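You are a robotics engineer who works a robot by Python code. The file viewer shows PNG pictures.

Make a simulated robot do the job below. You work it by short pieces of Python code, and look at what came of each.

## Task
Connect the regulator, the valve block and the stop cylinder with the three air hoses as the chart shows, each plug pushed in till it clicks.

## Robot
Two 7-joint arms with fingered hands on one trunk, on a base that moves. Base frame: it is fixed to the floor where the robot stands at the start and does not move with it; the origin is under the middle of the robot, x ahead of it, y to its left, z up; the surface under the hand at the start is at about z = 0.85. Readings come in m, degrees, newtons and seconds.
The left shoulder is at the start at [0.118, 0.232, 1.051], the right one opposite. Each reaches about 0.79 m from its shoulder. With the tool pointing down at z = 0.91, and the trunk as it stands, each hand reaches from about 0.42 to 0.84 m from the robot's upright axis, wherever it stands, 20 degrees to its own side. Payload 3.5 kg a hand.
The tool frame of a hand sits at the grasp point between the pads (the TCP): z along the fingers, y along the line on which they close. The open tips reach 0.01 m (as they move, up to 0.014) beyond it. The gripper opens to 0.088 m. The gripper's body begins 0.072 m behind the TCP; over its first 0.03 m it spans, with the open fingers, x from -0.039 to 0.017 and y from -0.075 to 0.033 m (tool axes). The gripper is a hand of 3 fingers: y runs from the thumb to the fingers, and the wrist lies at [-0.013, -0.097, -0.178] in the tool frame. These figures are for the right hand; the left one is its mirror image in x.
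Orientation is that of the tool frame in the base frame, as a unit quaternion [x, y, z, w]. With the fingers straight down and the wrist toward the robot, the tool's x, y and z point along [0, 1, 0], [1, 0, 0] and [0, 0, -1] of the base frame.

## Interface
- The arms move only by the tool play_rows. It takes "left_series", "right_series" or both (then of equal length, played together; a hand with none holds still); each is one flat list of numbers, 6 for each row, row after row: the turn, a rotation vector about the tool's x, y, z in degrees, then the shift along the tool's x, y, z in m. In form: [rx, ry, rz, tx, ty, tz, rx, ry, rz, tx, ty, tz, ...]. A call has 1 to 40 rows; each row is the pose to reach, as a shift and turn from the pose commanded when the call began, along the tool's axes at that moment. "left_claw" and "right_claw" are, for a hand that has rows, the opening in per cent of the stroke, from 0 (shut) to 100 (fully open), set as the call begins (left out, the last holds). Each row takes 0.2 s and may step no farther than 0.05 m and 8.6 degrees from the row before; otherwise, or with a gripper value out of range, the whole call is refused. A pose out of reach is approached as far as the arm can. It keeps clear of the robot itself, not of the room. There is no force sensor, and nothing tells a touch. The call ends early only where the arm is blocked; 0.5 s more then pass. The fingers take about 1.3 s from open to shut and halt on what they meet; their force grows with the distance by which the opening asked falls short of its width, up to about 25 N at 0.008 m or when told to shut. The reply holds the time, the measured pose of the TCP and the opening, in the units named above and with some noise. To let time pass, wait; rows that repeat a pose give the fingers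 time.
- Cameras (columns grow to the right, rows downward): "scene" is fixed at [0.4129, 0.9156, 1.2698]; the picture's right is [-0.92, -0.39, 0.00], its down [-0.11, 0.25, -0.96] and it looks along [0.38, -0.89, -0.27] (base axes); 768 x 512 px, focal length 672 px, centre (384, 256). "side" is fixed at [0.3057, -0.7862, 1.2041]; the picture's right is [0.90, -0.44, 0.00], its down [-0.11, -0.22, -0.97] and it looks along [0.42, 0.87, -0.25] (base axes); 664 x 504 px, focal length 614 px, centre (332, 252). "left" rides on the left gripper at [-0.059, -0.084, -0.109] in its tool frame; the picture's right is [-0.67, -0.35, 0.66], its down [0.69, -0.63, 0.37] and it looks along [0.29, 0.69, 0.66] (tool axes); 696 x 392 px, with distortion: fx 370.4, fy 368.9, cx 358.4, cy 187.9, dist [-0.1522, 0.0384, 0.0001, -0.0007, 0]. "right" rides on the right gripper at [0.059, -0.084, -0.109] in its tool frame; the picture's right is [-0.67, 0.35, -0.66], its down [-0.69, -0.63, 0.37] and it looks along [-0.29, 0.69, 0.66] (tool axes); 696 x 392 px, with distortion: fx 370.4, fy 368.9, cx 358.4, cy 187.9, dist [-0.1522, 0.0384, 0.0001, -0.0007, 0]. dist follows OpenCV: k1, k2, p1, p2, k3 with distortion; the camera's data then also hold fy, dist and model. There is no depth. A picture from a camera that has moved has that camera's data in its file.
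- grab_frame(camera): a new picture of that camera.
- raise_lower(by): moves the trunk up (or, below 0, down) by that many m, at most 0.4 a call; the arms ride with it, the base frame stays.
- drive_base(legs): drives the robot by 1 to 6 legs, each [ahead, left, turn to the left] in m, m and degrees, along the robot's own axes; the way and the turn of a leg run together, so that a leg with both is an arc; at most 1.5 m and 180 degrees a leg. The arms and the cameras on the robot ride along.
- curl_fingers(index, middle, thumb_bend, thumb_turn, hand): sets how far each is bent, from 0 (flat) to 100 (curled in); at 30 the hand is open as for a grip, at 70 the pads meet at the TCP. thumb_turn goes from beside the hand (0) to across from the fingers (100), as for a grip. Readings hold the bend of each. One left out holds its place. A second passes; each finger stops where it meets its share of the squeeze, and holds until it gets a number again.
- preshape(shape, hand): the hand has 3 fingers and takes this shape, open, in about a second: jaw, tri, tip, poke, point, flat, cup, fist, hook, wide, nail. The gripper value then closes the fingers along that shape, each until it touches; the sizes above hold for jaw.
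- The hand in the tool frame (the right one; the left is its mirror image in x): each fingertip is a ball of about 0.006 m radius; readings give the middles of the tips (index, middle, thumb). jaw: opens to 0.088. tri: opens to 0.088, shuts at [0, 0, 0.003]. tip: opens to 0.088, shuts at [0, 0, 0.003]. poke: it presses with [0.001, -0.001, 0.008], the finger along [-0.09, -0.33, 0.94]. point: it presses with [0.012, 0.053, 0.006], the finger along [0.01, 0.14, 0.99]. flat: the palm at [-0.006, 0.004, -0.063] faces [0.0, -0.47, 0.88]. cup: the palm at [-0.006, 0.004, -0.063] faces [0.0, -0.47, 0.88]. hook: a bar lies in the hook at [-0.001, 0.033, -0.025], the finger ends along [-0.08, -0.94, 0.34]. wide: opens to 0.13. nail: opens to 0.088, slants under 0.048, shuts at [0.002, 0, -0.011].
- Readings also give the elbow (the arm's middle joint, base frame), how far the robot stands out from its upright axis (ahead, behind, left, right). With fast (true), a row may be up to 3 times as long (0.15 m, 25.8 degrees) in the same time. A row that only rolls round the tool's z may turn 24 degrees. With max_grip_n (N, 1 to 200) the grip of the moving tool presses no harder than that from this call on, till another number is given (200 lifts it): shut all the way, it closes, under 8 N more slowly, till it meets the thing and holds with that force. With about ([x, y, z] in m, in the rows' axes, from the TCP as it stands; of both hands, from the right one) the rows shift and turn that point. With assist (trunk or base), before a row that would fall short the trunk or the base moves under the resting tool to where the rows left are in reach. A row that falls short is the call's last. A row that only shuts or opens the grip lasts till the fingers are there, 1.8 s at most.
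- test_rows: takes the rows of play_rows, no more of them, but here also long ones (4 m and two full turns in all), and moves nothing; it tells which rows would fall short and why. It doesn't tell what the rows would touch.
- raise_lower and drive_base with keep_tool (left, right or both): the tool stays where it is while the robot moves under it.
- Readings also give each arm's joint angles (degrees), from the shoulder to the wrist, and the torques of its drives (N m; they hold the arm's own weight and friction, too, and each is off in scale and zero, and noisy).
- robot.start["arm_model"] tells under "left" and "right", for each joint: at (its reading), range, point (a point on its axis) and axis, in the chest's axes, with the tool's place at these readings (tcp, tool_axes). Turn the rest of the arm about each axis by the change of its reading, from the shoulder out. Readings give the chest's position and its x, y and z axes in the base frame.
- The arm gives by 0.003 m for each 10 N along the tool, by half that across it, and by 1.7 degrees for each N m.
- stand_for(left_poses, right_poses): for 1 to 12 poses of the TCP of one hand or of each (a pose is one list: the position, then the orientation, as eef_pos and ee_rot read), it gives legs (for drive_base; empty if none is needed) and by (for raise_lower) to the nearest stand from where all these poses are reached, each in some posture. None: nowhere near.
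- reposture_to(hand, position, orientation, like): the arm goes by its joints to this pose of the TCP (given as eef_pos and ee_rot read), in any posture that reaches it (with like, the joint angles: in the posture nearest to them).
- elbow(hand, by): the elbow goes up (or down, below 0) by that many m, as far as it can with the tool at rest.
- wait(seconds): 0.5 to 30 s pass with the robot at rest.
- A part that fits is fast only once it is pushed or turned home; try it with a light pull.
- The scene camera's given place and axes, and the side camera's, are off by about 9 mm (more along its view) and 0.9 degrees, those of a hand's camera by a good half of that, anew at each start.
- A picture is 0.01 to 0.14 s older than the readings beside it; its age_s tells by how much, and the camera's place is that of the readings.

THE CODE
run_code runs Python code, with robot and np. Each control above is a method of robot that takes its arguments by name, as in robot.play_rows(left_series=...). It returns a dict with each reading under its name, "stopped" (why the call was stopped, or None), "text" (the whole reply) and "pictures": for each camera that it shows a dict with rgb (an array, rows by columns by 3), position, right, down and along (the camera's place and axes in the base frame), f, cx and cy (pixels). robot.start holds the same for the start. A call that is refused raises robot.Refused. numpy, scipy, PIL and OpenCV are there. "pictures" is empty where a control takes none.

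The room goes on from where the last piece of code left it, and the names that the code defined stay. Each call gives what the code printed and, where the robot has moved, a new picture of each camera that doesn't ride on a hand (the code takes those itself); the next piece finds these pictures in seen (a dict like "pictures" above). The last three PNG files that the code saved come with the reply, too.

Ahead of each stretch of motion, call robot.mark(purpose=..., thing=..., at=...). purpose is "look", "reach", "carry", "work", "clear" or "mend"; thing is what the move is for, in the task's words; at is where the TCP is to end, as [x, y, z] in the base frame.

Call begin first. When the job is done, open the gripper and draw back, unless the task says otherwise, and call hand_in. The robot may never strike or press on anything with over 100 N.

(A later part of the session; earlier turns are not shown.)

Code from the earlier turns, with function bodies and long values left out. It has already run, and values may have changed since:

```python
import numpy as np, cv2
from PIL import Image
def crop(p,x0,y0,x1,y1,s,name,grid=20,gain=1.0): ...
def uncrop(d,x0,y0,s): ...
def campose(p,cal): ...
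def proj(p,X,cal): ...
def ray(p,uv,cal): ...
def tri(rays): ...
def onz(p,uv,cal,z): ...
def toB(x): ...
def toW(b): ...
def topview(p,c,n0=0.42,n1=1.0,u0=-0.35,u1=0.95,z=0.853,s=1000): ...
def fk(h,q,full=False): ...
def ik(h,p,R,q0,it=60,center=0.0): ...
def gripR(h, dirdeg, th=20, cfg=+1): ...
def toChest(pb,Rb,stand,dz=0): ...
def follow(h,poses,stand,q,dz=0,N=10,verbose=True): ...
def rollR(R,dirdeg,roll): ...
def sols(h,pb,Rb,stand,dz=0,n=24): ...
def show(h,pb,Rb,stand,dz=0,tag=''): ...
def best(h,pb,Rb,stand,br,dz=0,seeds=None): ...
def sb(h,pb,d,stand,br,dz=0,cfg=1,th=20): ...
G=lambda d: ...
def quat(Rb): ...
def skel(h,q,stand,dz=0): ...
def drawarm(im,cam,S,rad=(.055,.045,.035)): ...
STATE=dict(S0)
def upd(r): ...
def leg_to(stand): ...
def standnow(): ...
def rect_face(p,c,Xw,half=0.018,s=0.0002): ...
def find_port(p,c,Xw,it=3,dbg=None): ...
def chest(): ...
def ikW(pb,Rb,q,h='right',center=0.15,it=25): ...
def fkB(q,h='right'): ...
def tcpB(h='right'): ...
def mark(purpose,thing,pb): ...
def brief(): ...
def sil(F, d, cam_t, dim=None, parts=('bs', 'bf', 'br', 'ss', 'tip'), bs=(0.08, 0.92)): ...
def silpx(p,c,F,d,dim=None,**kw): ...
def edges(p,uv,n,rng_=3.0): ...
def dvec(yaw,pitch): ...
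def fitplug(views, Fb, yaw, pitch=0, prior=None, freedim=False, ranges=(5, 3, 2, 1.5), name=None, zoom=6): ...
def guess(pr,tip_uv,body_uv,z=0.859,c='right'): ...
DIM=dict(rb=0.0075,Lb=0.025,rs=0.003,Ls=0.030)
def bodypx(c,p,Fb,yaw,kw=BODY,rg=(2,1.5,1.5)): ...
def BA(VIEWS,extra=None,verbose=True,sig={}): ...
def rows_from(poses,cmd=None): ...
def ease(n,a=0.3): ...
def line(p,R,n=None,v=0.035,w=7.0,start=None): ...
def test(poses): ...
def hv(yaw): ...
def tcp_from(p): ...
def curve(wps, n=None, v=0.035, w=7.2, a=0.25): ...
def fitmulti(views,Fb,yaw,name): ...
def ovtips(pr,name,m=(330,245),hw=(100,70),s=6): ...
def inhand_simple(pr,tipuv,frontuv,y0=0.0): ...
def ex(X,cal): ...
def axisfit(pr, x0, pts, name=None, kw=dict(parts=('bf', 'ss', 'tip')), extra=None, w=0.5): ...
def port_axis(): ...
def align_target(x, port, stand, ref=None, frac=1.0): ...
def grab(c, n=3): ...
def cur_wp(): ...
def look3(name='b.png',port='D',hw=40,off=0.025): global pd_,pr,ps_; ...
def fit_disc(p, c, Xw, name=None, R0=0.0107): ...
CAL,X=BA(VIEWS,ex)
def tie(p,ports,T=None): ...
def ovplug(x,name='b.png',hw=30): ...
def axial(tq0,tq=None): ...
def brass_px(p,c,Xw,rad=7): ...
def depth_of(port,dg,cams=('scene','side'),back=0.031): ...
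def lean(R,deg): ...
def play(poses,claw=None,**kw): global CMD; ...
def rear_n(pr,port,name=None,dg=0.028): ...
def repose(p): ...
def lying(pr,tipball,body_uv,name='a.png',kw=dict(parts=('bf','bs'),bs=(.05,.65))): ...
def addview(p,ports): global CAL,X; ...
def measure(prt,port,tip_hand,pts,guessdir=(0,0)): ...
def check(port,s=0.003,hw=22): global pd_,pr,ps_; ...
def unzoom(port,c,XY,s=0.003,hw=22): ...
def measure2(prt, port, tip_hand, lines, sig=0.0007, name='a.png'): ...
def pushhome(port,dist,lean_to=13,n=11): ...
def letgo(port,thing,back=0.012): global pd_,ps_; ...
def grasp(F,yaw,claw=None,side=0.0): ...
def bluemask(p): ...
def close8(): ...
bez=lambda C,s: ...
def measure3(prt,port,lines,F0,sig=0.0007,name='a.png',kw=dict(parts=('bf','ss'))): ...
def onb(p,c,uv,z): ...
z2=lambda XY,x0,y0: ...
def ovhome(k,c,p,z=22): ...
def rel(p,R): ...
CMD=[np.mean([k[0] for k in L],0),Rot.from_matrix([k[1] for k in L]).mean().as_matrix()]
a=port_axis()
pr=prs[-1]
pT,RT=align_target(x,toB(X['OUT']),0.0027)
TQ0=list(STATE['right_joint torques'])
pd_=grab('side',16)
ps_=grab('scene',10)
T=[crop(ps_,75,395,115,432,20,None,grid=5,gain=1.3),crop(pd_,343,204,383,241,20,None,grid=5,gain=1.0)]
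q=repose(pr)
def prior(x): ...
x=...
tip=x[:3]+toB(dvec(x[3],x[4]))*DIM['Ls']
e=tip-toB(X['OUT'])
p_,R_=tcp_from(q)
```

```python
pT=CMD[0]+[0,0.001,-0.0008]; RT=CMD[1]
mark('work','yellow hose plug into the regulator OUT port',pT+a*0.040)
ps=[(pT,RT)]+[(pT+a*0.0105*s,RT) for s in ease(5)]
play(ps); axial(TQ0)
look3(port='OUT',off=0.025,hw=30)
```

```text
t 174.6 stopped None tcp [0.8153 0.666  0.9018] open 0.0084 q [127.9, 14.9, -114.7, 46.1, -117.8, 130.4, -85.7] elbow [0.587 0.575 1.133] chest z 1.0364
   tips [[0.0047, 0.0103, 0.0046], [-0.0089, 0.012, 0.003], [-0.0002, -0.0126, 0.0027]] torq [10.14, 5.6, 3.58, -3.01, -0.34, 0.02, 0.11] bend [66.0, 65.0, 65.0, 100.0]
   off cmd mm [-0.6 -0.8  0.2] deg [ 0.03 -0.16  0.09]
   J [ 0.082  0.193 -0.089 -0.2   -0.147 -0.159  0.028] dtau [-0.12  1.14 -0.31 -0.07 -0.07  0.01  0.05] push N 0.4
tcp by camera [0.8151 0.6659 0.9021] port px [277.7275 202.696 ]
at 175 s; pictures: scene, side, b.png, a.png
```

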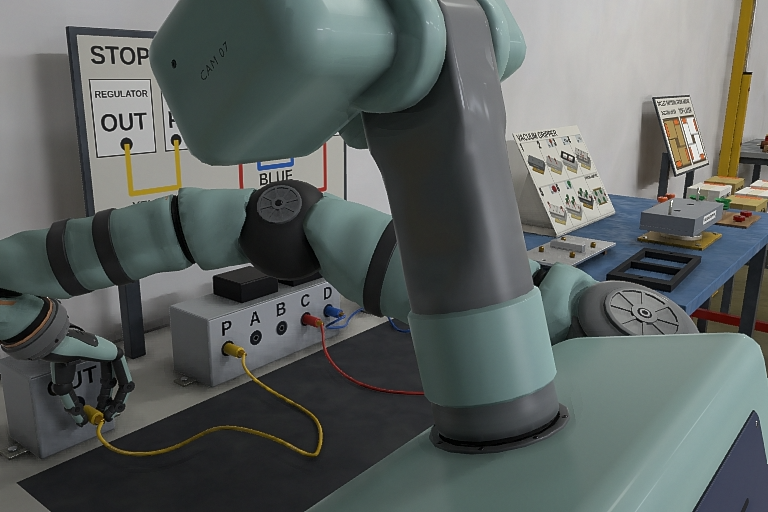

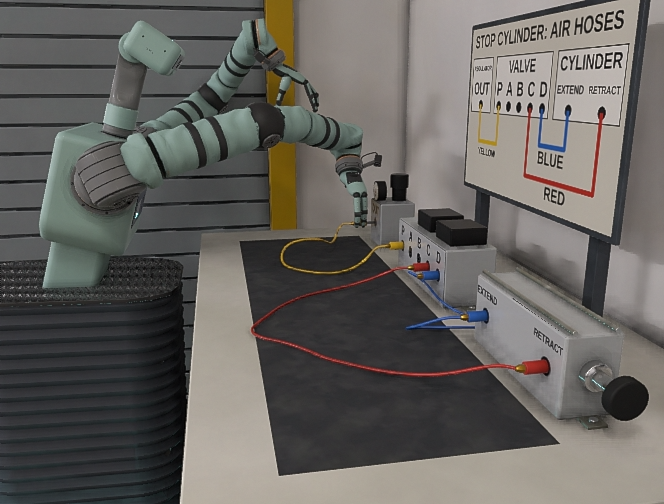

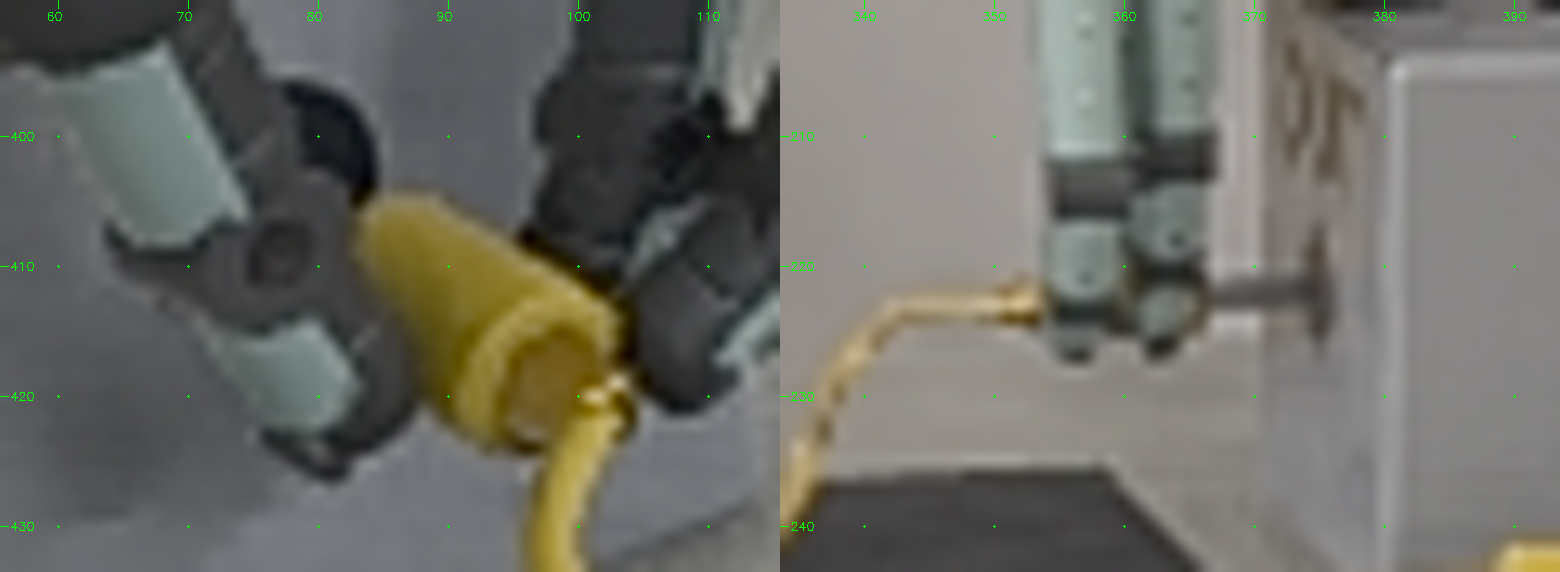

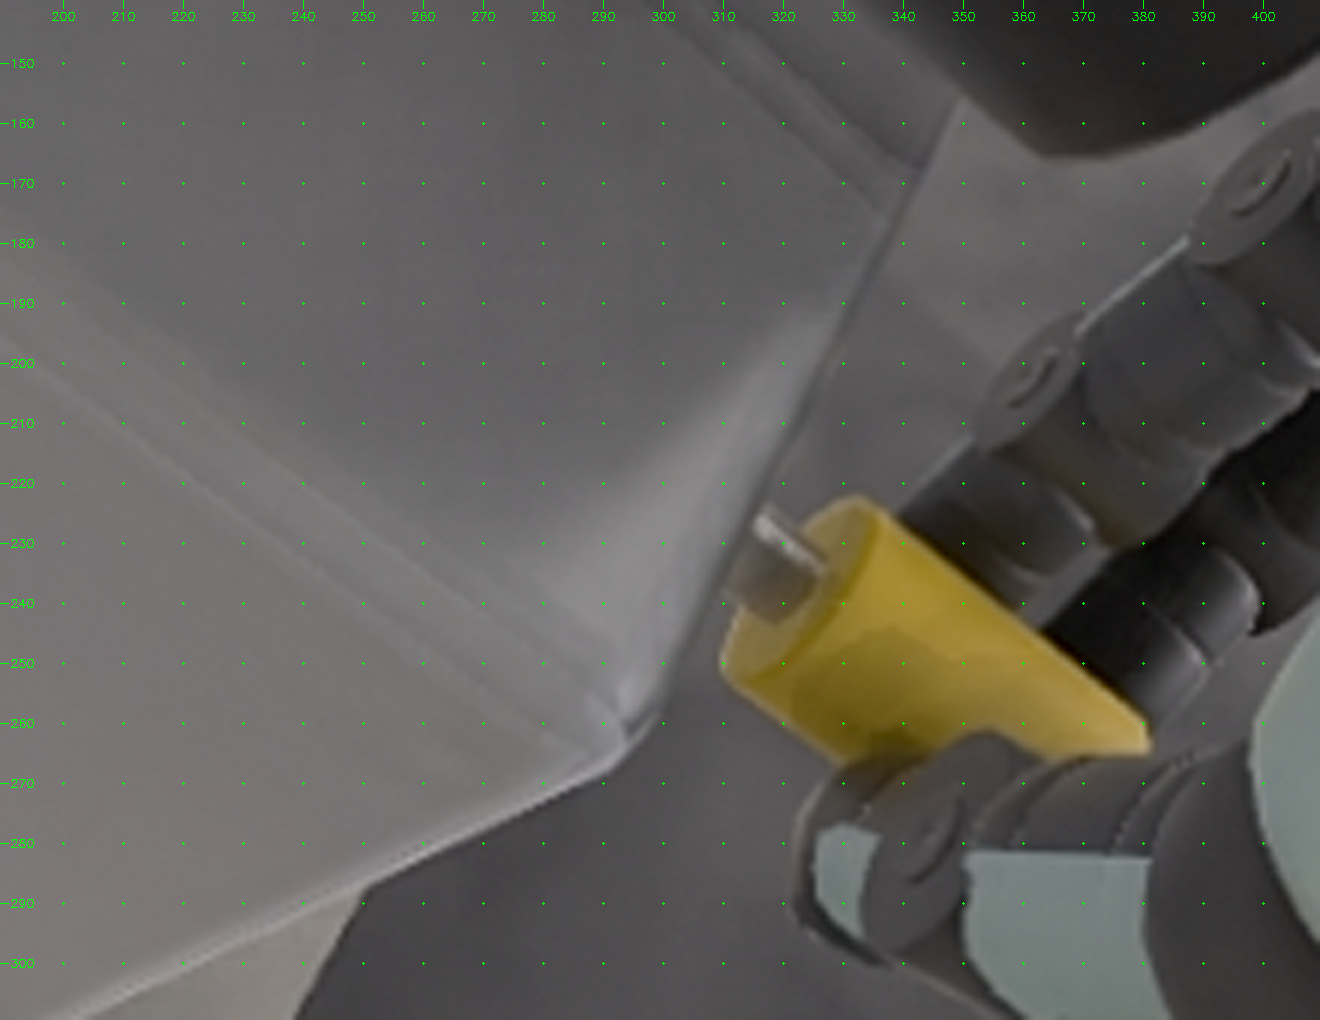

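```python
print(cur_wp())
pushhome('OUT',0.031,lean_to=14)
look3(port='OUT',off=0.02,hw=30)
pd_=grab('side',12)
Image.fromarray(np.vstack([np.hstack([ovhome(k,'scene',ps_,14),ovhome(k,'side',pd_)]) for k in('OUT','P')])).save('c.png')
crop(pd_,325,140,415,240,10,'a.png',grid=10,gain=1.2);
```

```text
[np.float64(0.8158717258852819), np.float64(0.6668397807484681), np.float64(0.9016010063189882), np.float64(355.70836160593996), np.float64(2.516521000378735)]
t 177.0 stopped None tcp [0.8416 0.6661 0.9027] open 0.0062 q [126.7, 15.6, -112.3, 47.9, -121.6, 122.3, -73.5] elbow [0.589 0.571 1.129] chest z 1.0375
   tips [[0.0044, 0.0092, 0.004], [-0.0105, 0.0111, 0.0031], [-0.0045, -0.0109, 0.0018]] torq [12.63, 8.22, 1.83, -7.33, -3.41, -3.67, 0.47] bend [66.0, 66.0, 65.0, 100.0]
   off cmd mm [-5.2 -0.9  1.1] deg [ 0.01  0.58 -0.25]
   J [ 0.081  0.195 -0.084 -0.199 -0.147 -0.156  0.026] dtau [ 2.37  3.76 -2.06 -4.39 -3.14 -3.68  0.41] push N 22.2
tcp by camera [0.8402 0.6675 0.9027] port px [326.1617 241.9058]
at 177 s; pictures: scene, side, b.png, c.png, a.png
```

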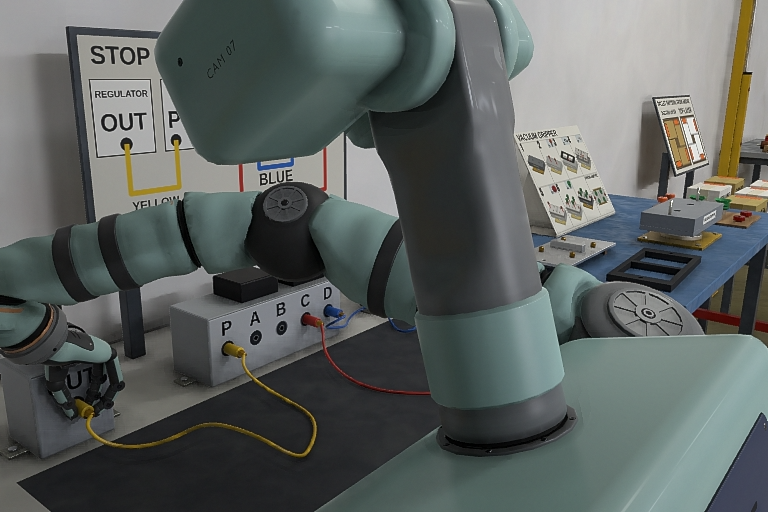

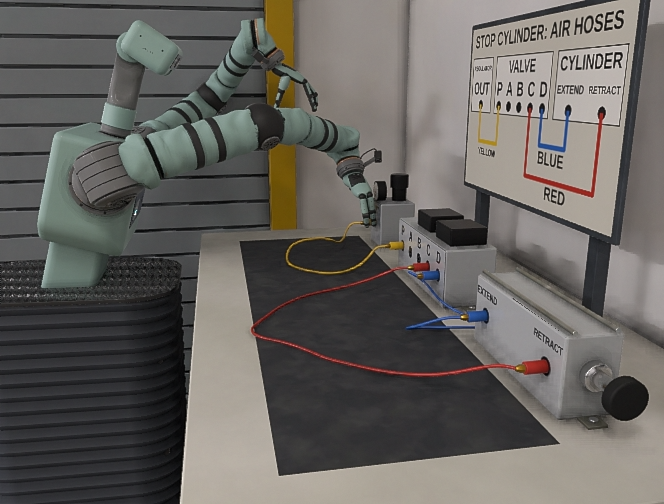

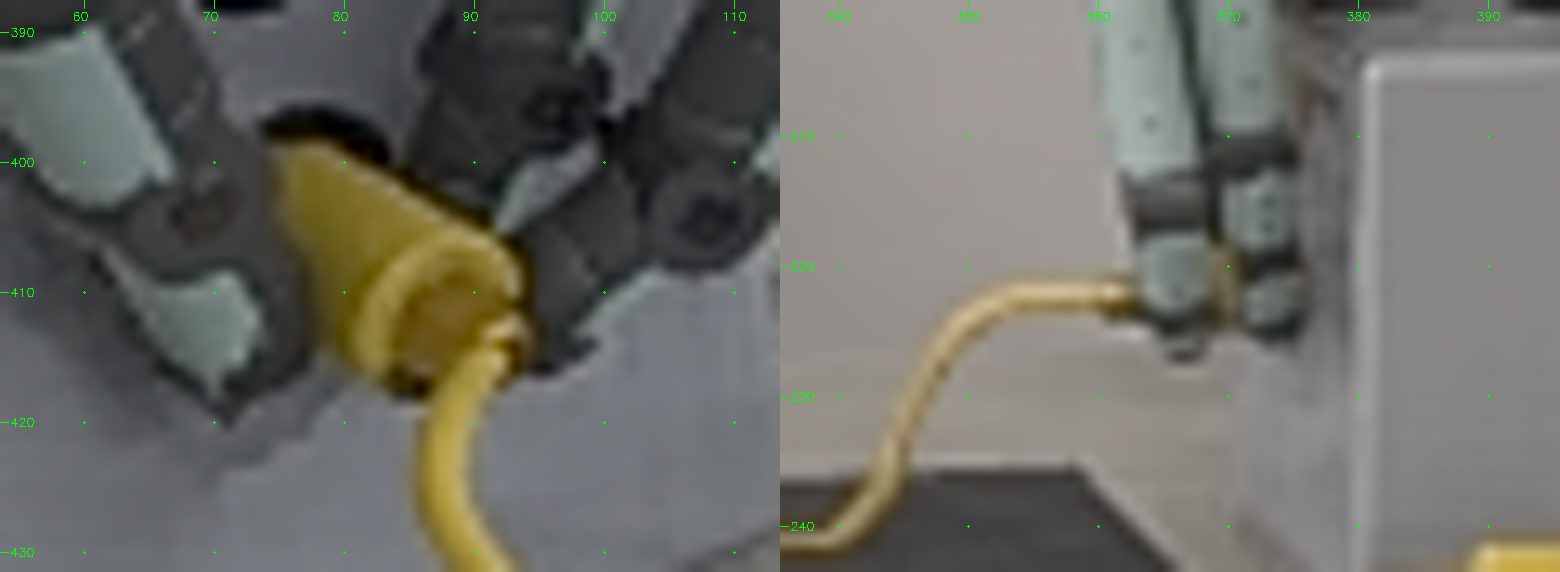

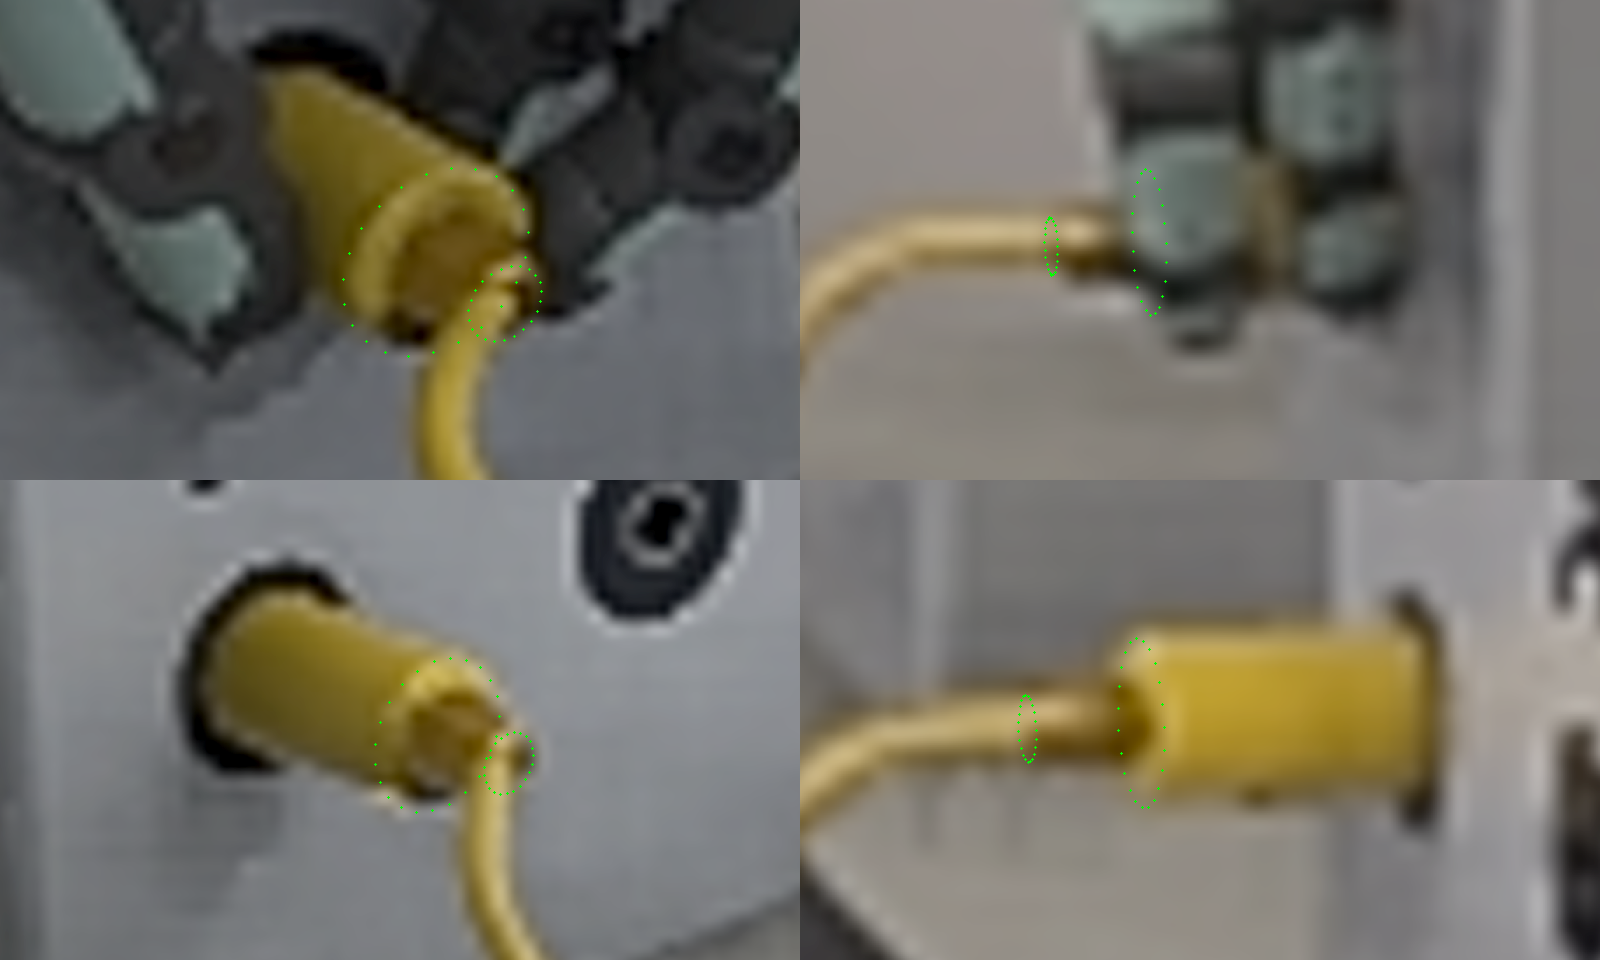

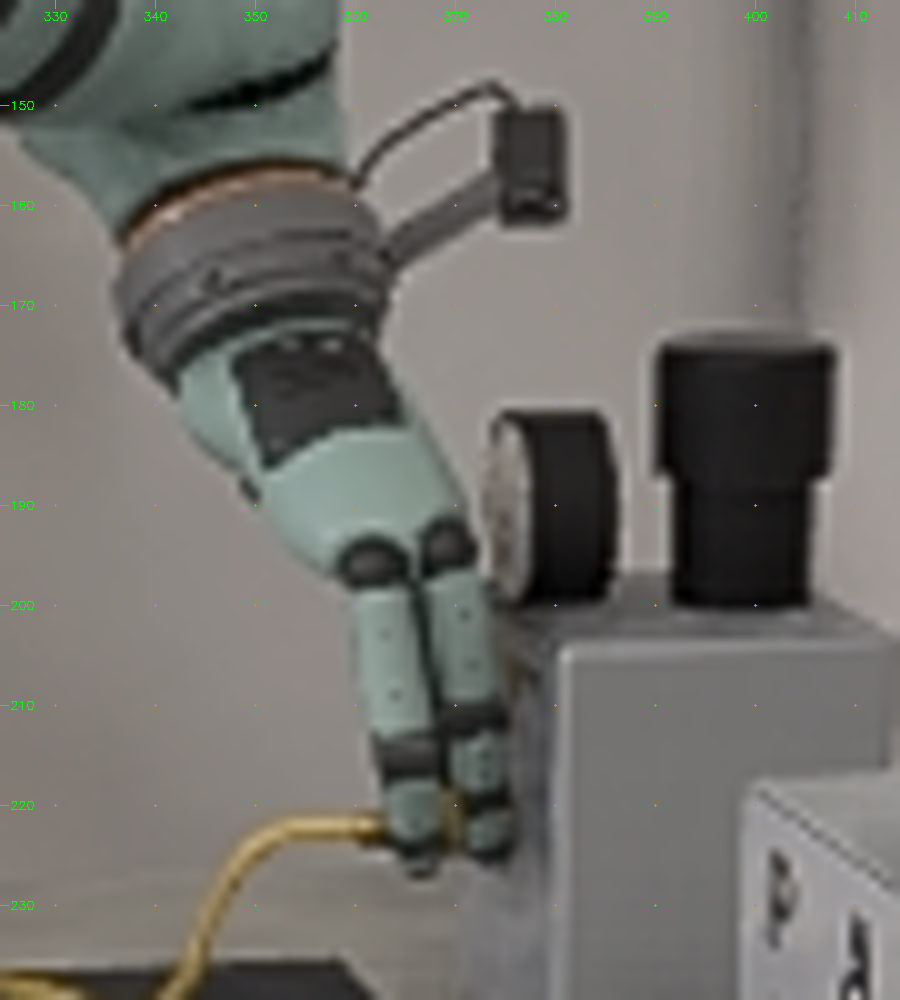

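```python
letgo('OUT','yellow hose plug in the regulator OUT port',back=0.0108)
```

```text
t 178.2 stopped None tcp [0.8381 0.665  0.9024] open 0.0061 q [127.6, 17.8, -111.5, 53.2, -121.9, 121.8, -70.0] elbow [0.591 0.561 1.133] chest z 1.0367
   tips [[0.0058, 0.0093, 0.0042], [-0.0105, 0.0099, 0.0032], [-0.0013, -0.0111, 0.0017]] torq [9.71, 5.28, 3.54, -1.56, 0.33, 1.17, 0.02] bend [66.0, 66.0, 65.0, 100.0]
   off cmd mm [ 2.  -2.   0.8] deg [-0.09  0.    0.08]
   J [ 0.083  0.193 -0.083 -0.208 -0.154 -0.154  0.026] dtau [-0.55  0.82 -0.35  1.38  0.6   1.16 -0.04] push N -5.4
    scene nut px [ 88.34 413.09] depth mm 32.5 off px [-0.  0.]
    side nut px [358.06 222.74] depth mm 20.9 off px [-0.  -0.1]
t 180.4 stopped None tcp [0.8118 0.6655 0.9116] open 0.0298 q [129.1, 22.0, -108.4, 63.4, -124.2, 124.7, -65.6] elbow [0.591 0.54  1.154] chest z 1.0382
   tips [[0.0048, 0.0195, 0.0031], [-0.0099, 0.0199, 0.0035], [-0.0003, -0.0209, 0.0022]] torq [10.49, 4.35, 5.04, -2.97, -0.25, 0.05, 0.09] bend [57.0, 58.0, 55.0, 100.0]
   off cmd mm [-0.4 -1.2 -0.8] deg [-0.09  0.12 -0.03]
tcp by camera [0.8104 0.6658 0.912 ] port px [253.5586 216.715 ]
   body front by its rear rim [0.8522 0.6674 0.9004] depth mm 30.0
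at 180 s; pictures: scene, side, b.png, a.png, c.png
```

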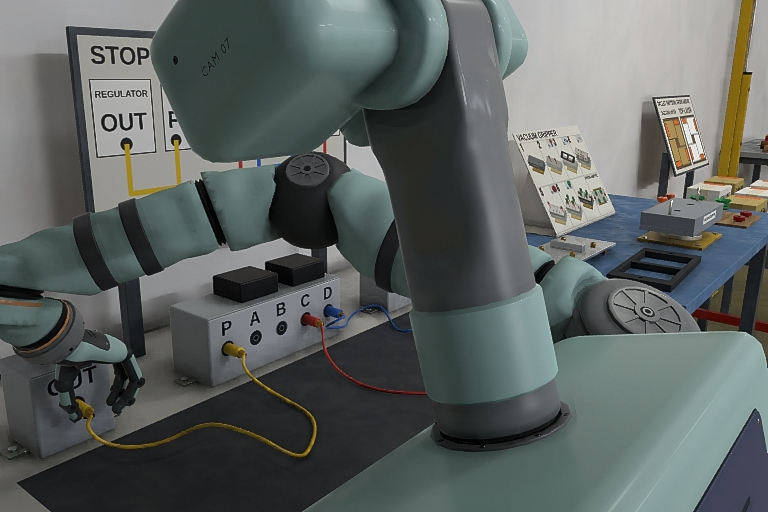

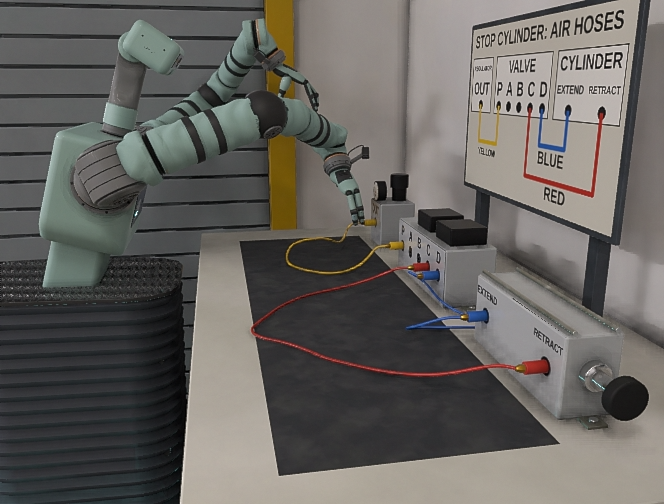

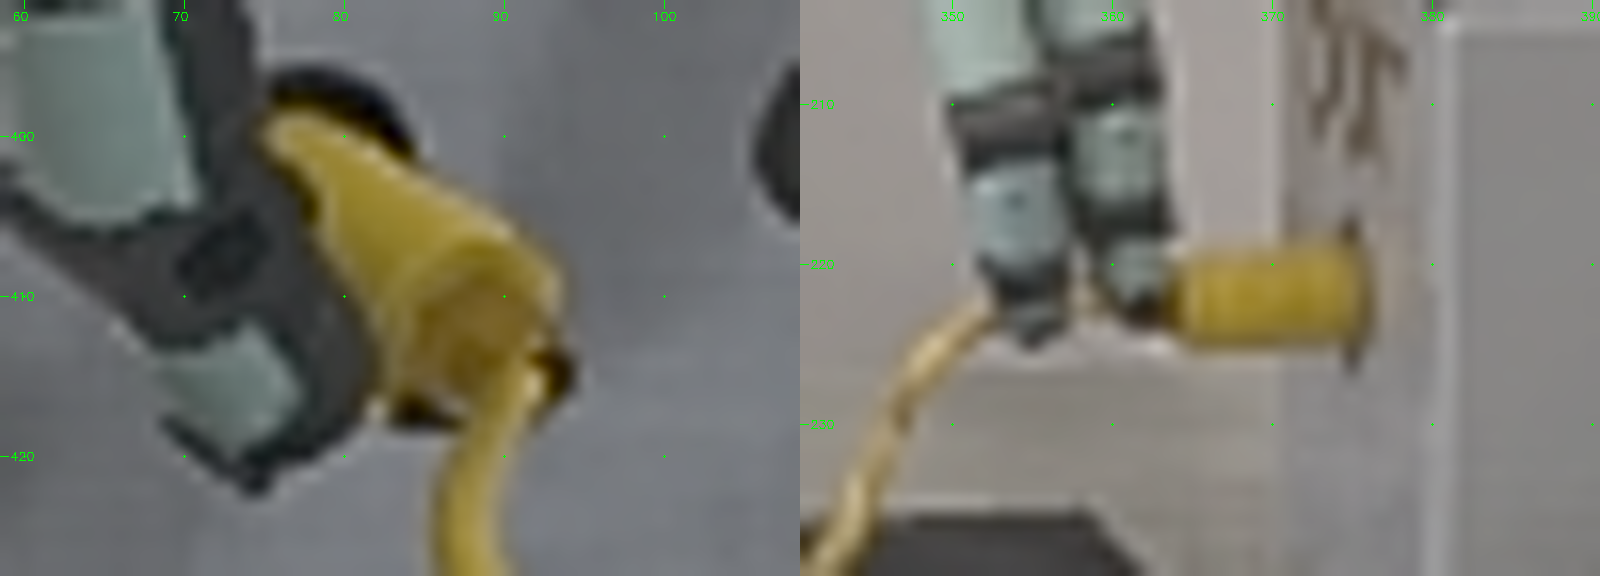

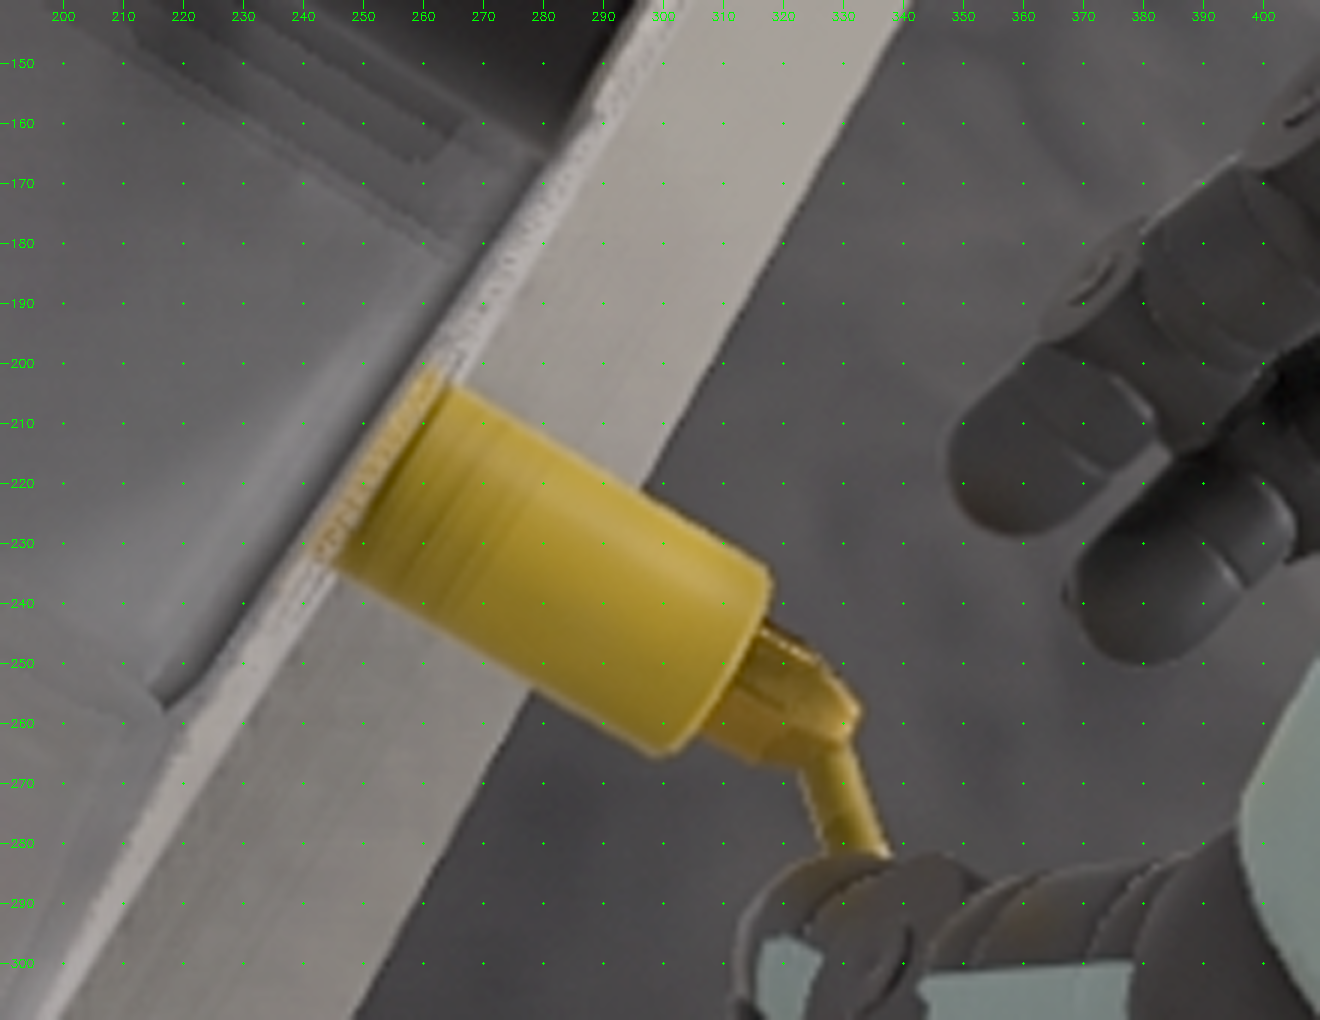

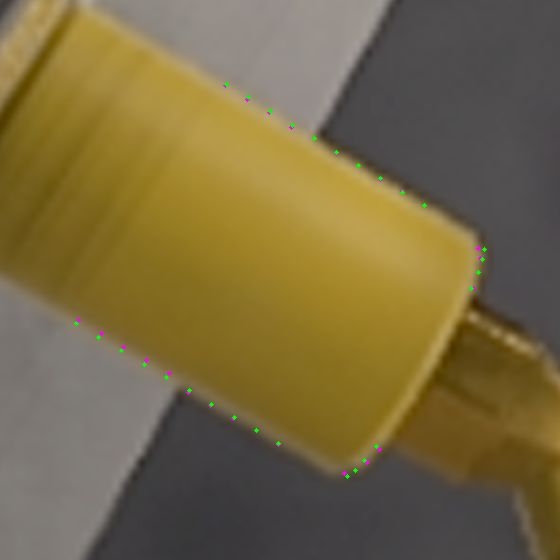

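```python
w0=cur_wp(); w0[3]=(w0[3]+180)%360-180
ps=curve([w0,[0.785,0.660,0.95,w0[3]-2,14],[0.68,0.60,1.04,-15,14]],n=9)
t=robot.test_rows(right_series=rows_from(ps))['text']; print(t)
if t.startswith('every'):
    mark('clear','the connected hoses',ps[-1][0]); play(ps,claw=100)
ps_=grab('scene',10); pd_=grab('side',12)
K=['OUT','P','C','D','EXT','RET']
Image.fromarray(np.vstack([np.hstack([cv2.resize(ovhome(k,'side',pd_,z),(533,320)) for k,z in zip(K[i:i+3],(24,22,20,19,16,13)[i:i+3])]) for i in(0,3)])).save('a.png')
Image.fromarray(np.vstack([np.hstack([cv2.resize(ovhome(k,'scene',ps_,z),(533,320)) for k,z in zip(K[i:i+3],(14,16,18,18,20,22)[i:i+3])]) for i in(0,3)])).save('b.png')
crop(pd_,230,15,660,430,3,'c.png',grid=0,gain=1.2);
```

```text
every row is in reach
right fingertips at the last pose, as now bent (base frame): [[0.81, 0.376, 1.039], [0.798, 0.383, 1.035], [0.827, 0.414, 1.038]]
t 183.1 stopped None tcp [0.6812 0.597  1.0398] open 0.0879 q [150.7, 43.2, -109.3, 96.3, -116.2, 141.2, -58.6] elbow [0.521 0.456 1.269] chest z 1.0384
   tips [[0.0052, 0.0494, 0.0017], [-0.0094, 0.0489, 0.0037], [-0.0002, -0.0493, 0.0006]] torq [7.61, 2.65, 5.17, -3.3, -0.22, 0.04, 0.08] bend [30.0, 30.0, 33.0, 97.0]
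   off cmd mm [ 1.2 -3.  -0.2] deg [-0.09 -0.28 -0.13]
at 183 s; pictures: scene, side, a.png, b.png, c.png
```

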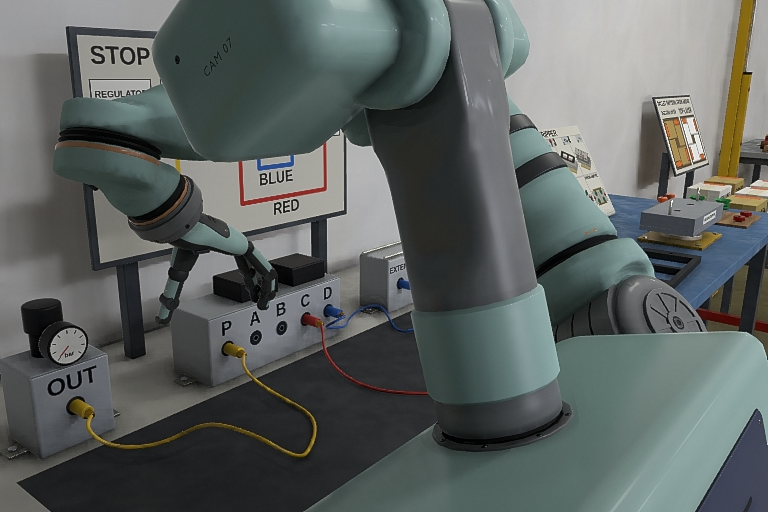

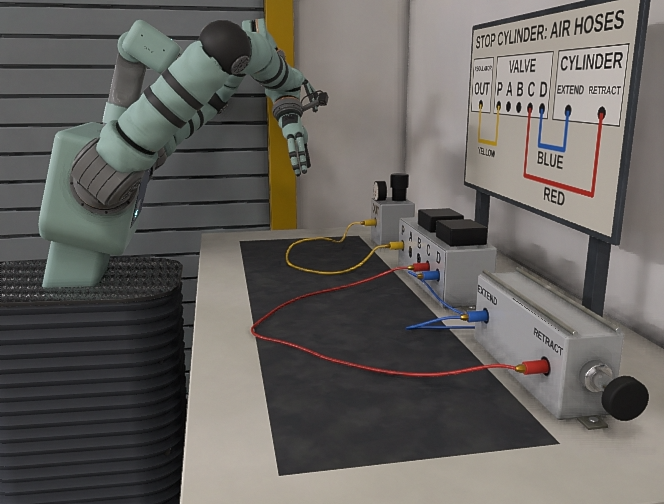

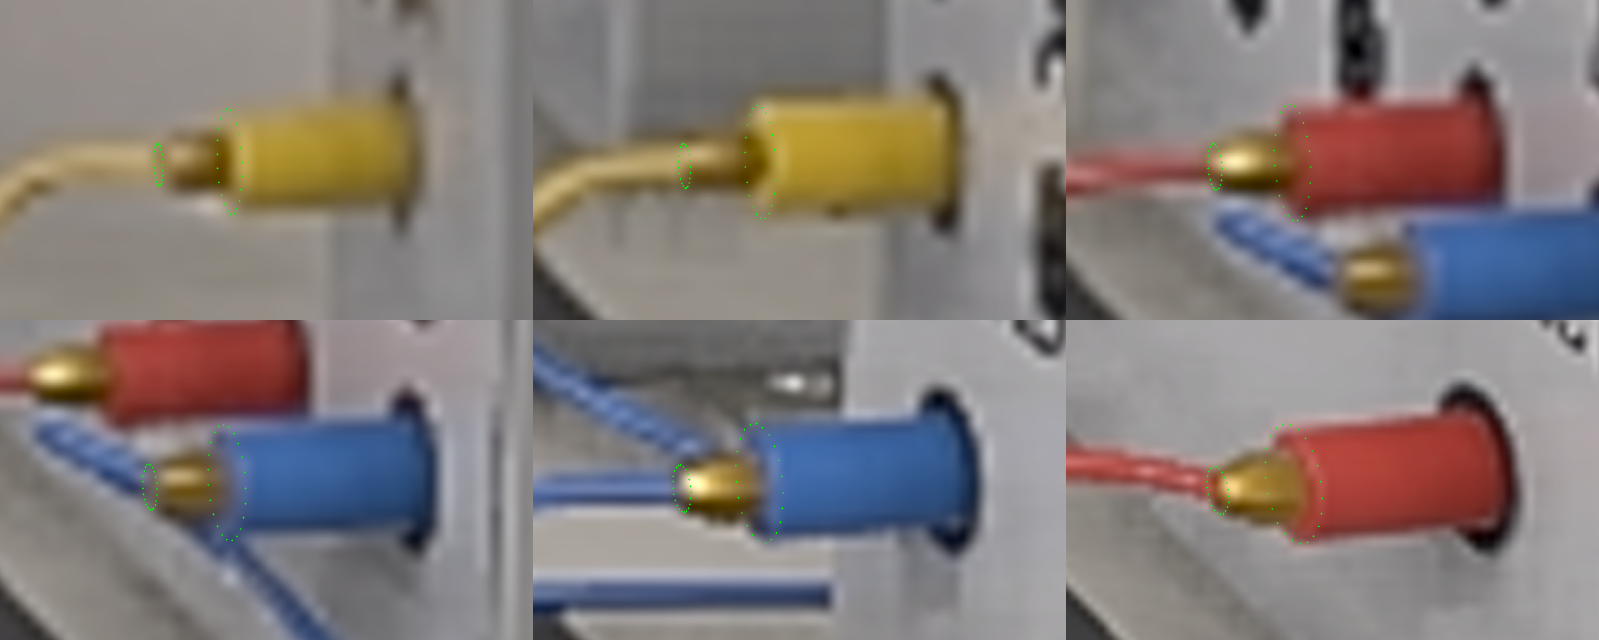

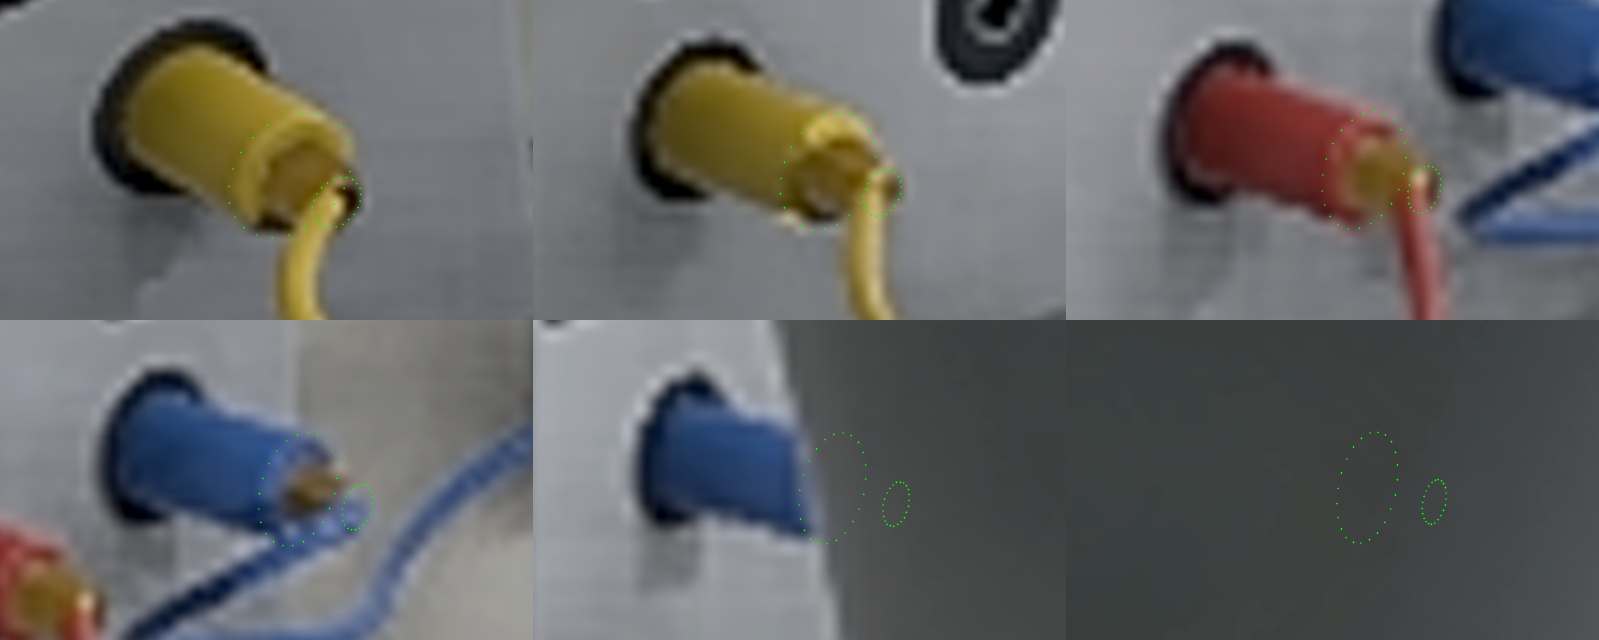

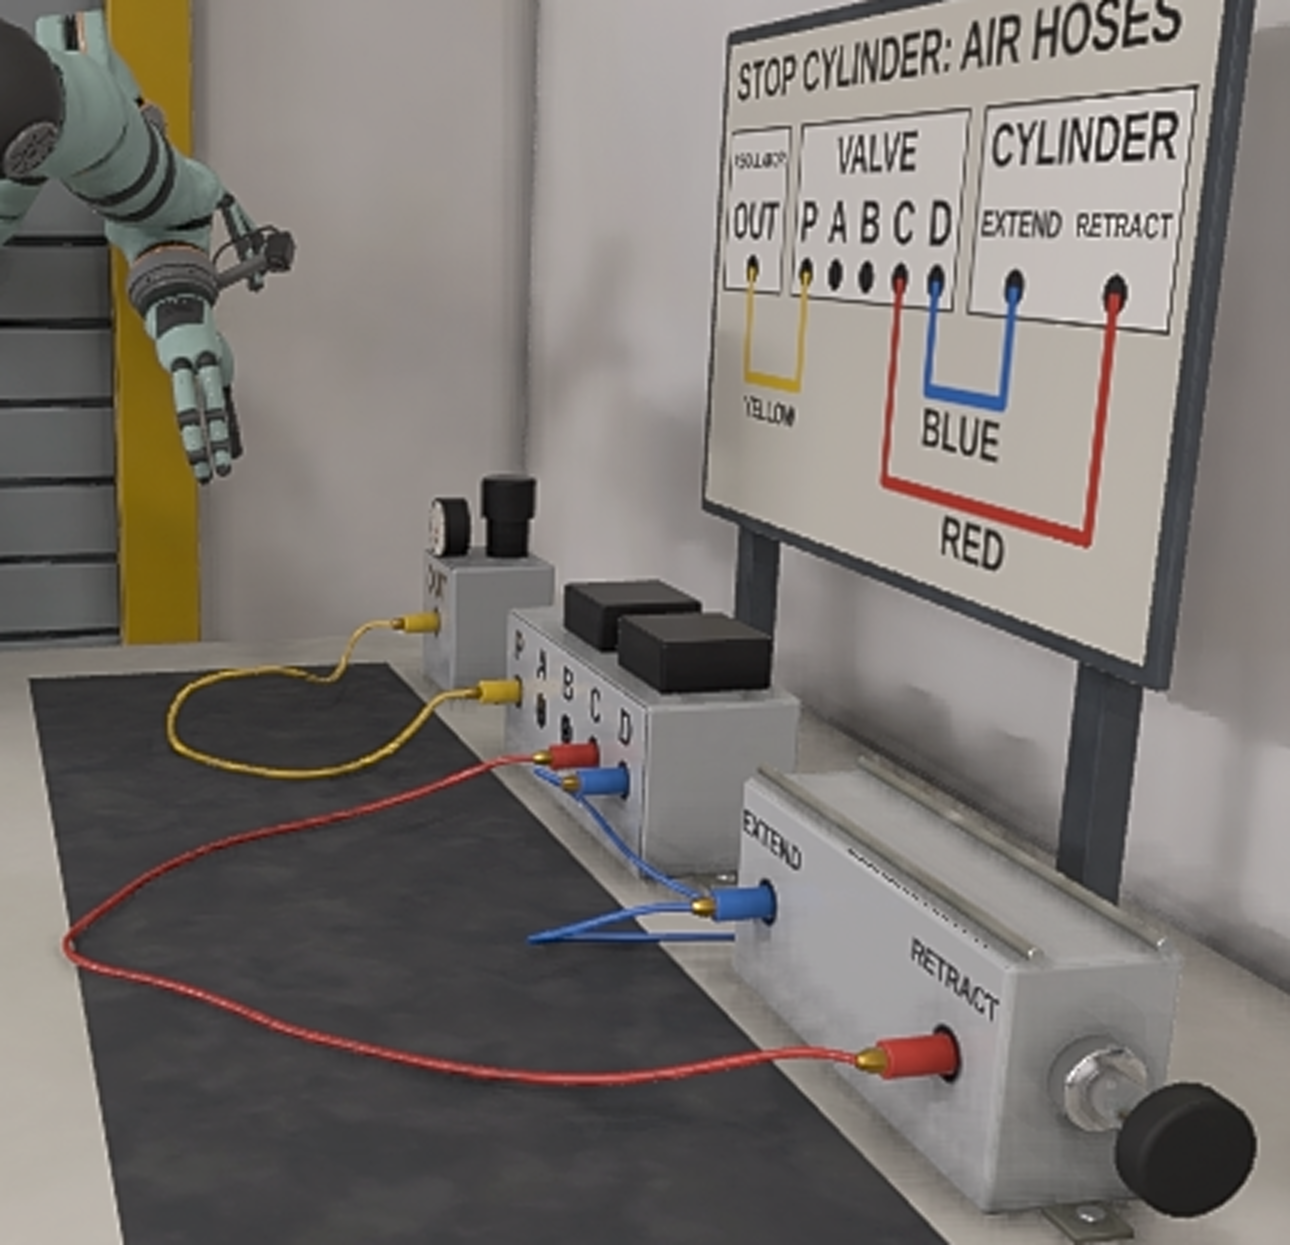

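Request:
hand_in()

```text
Handed in.
```

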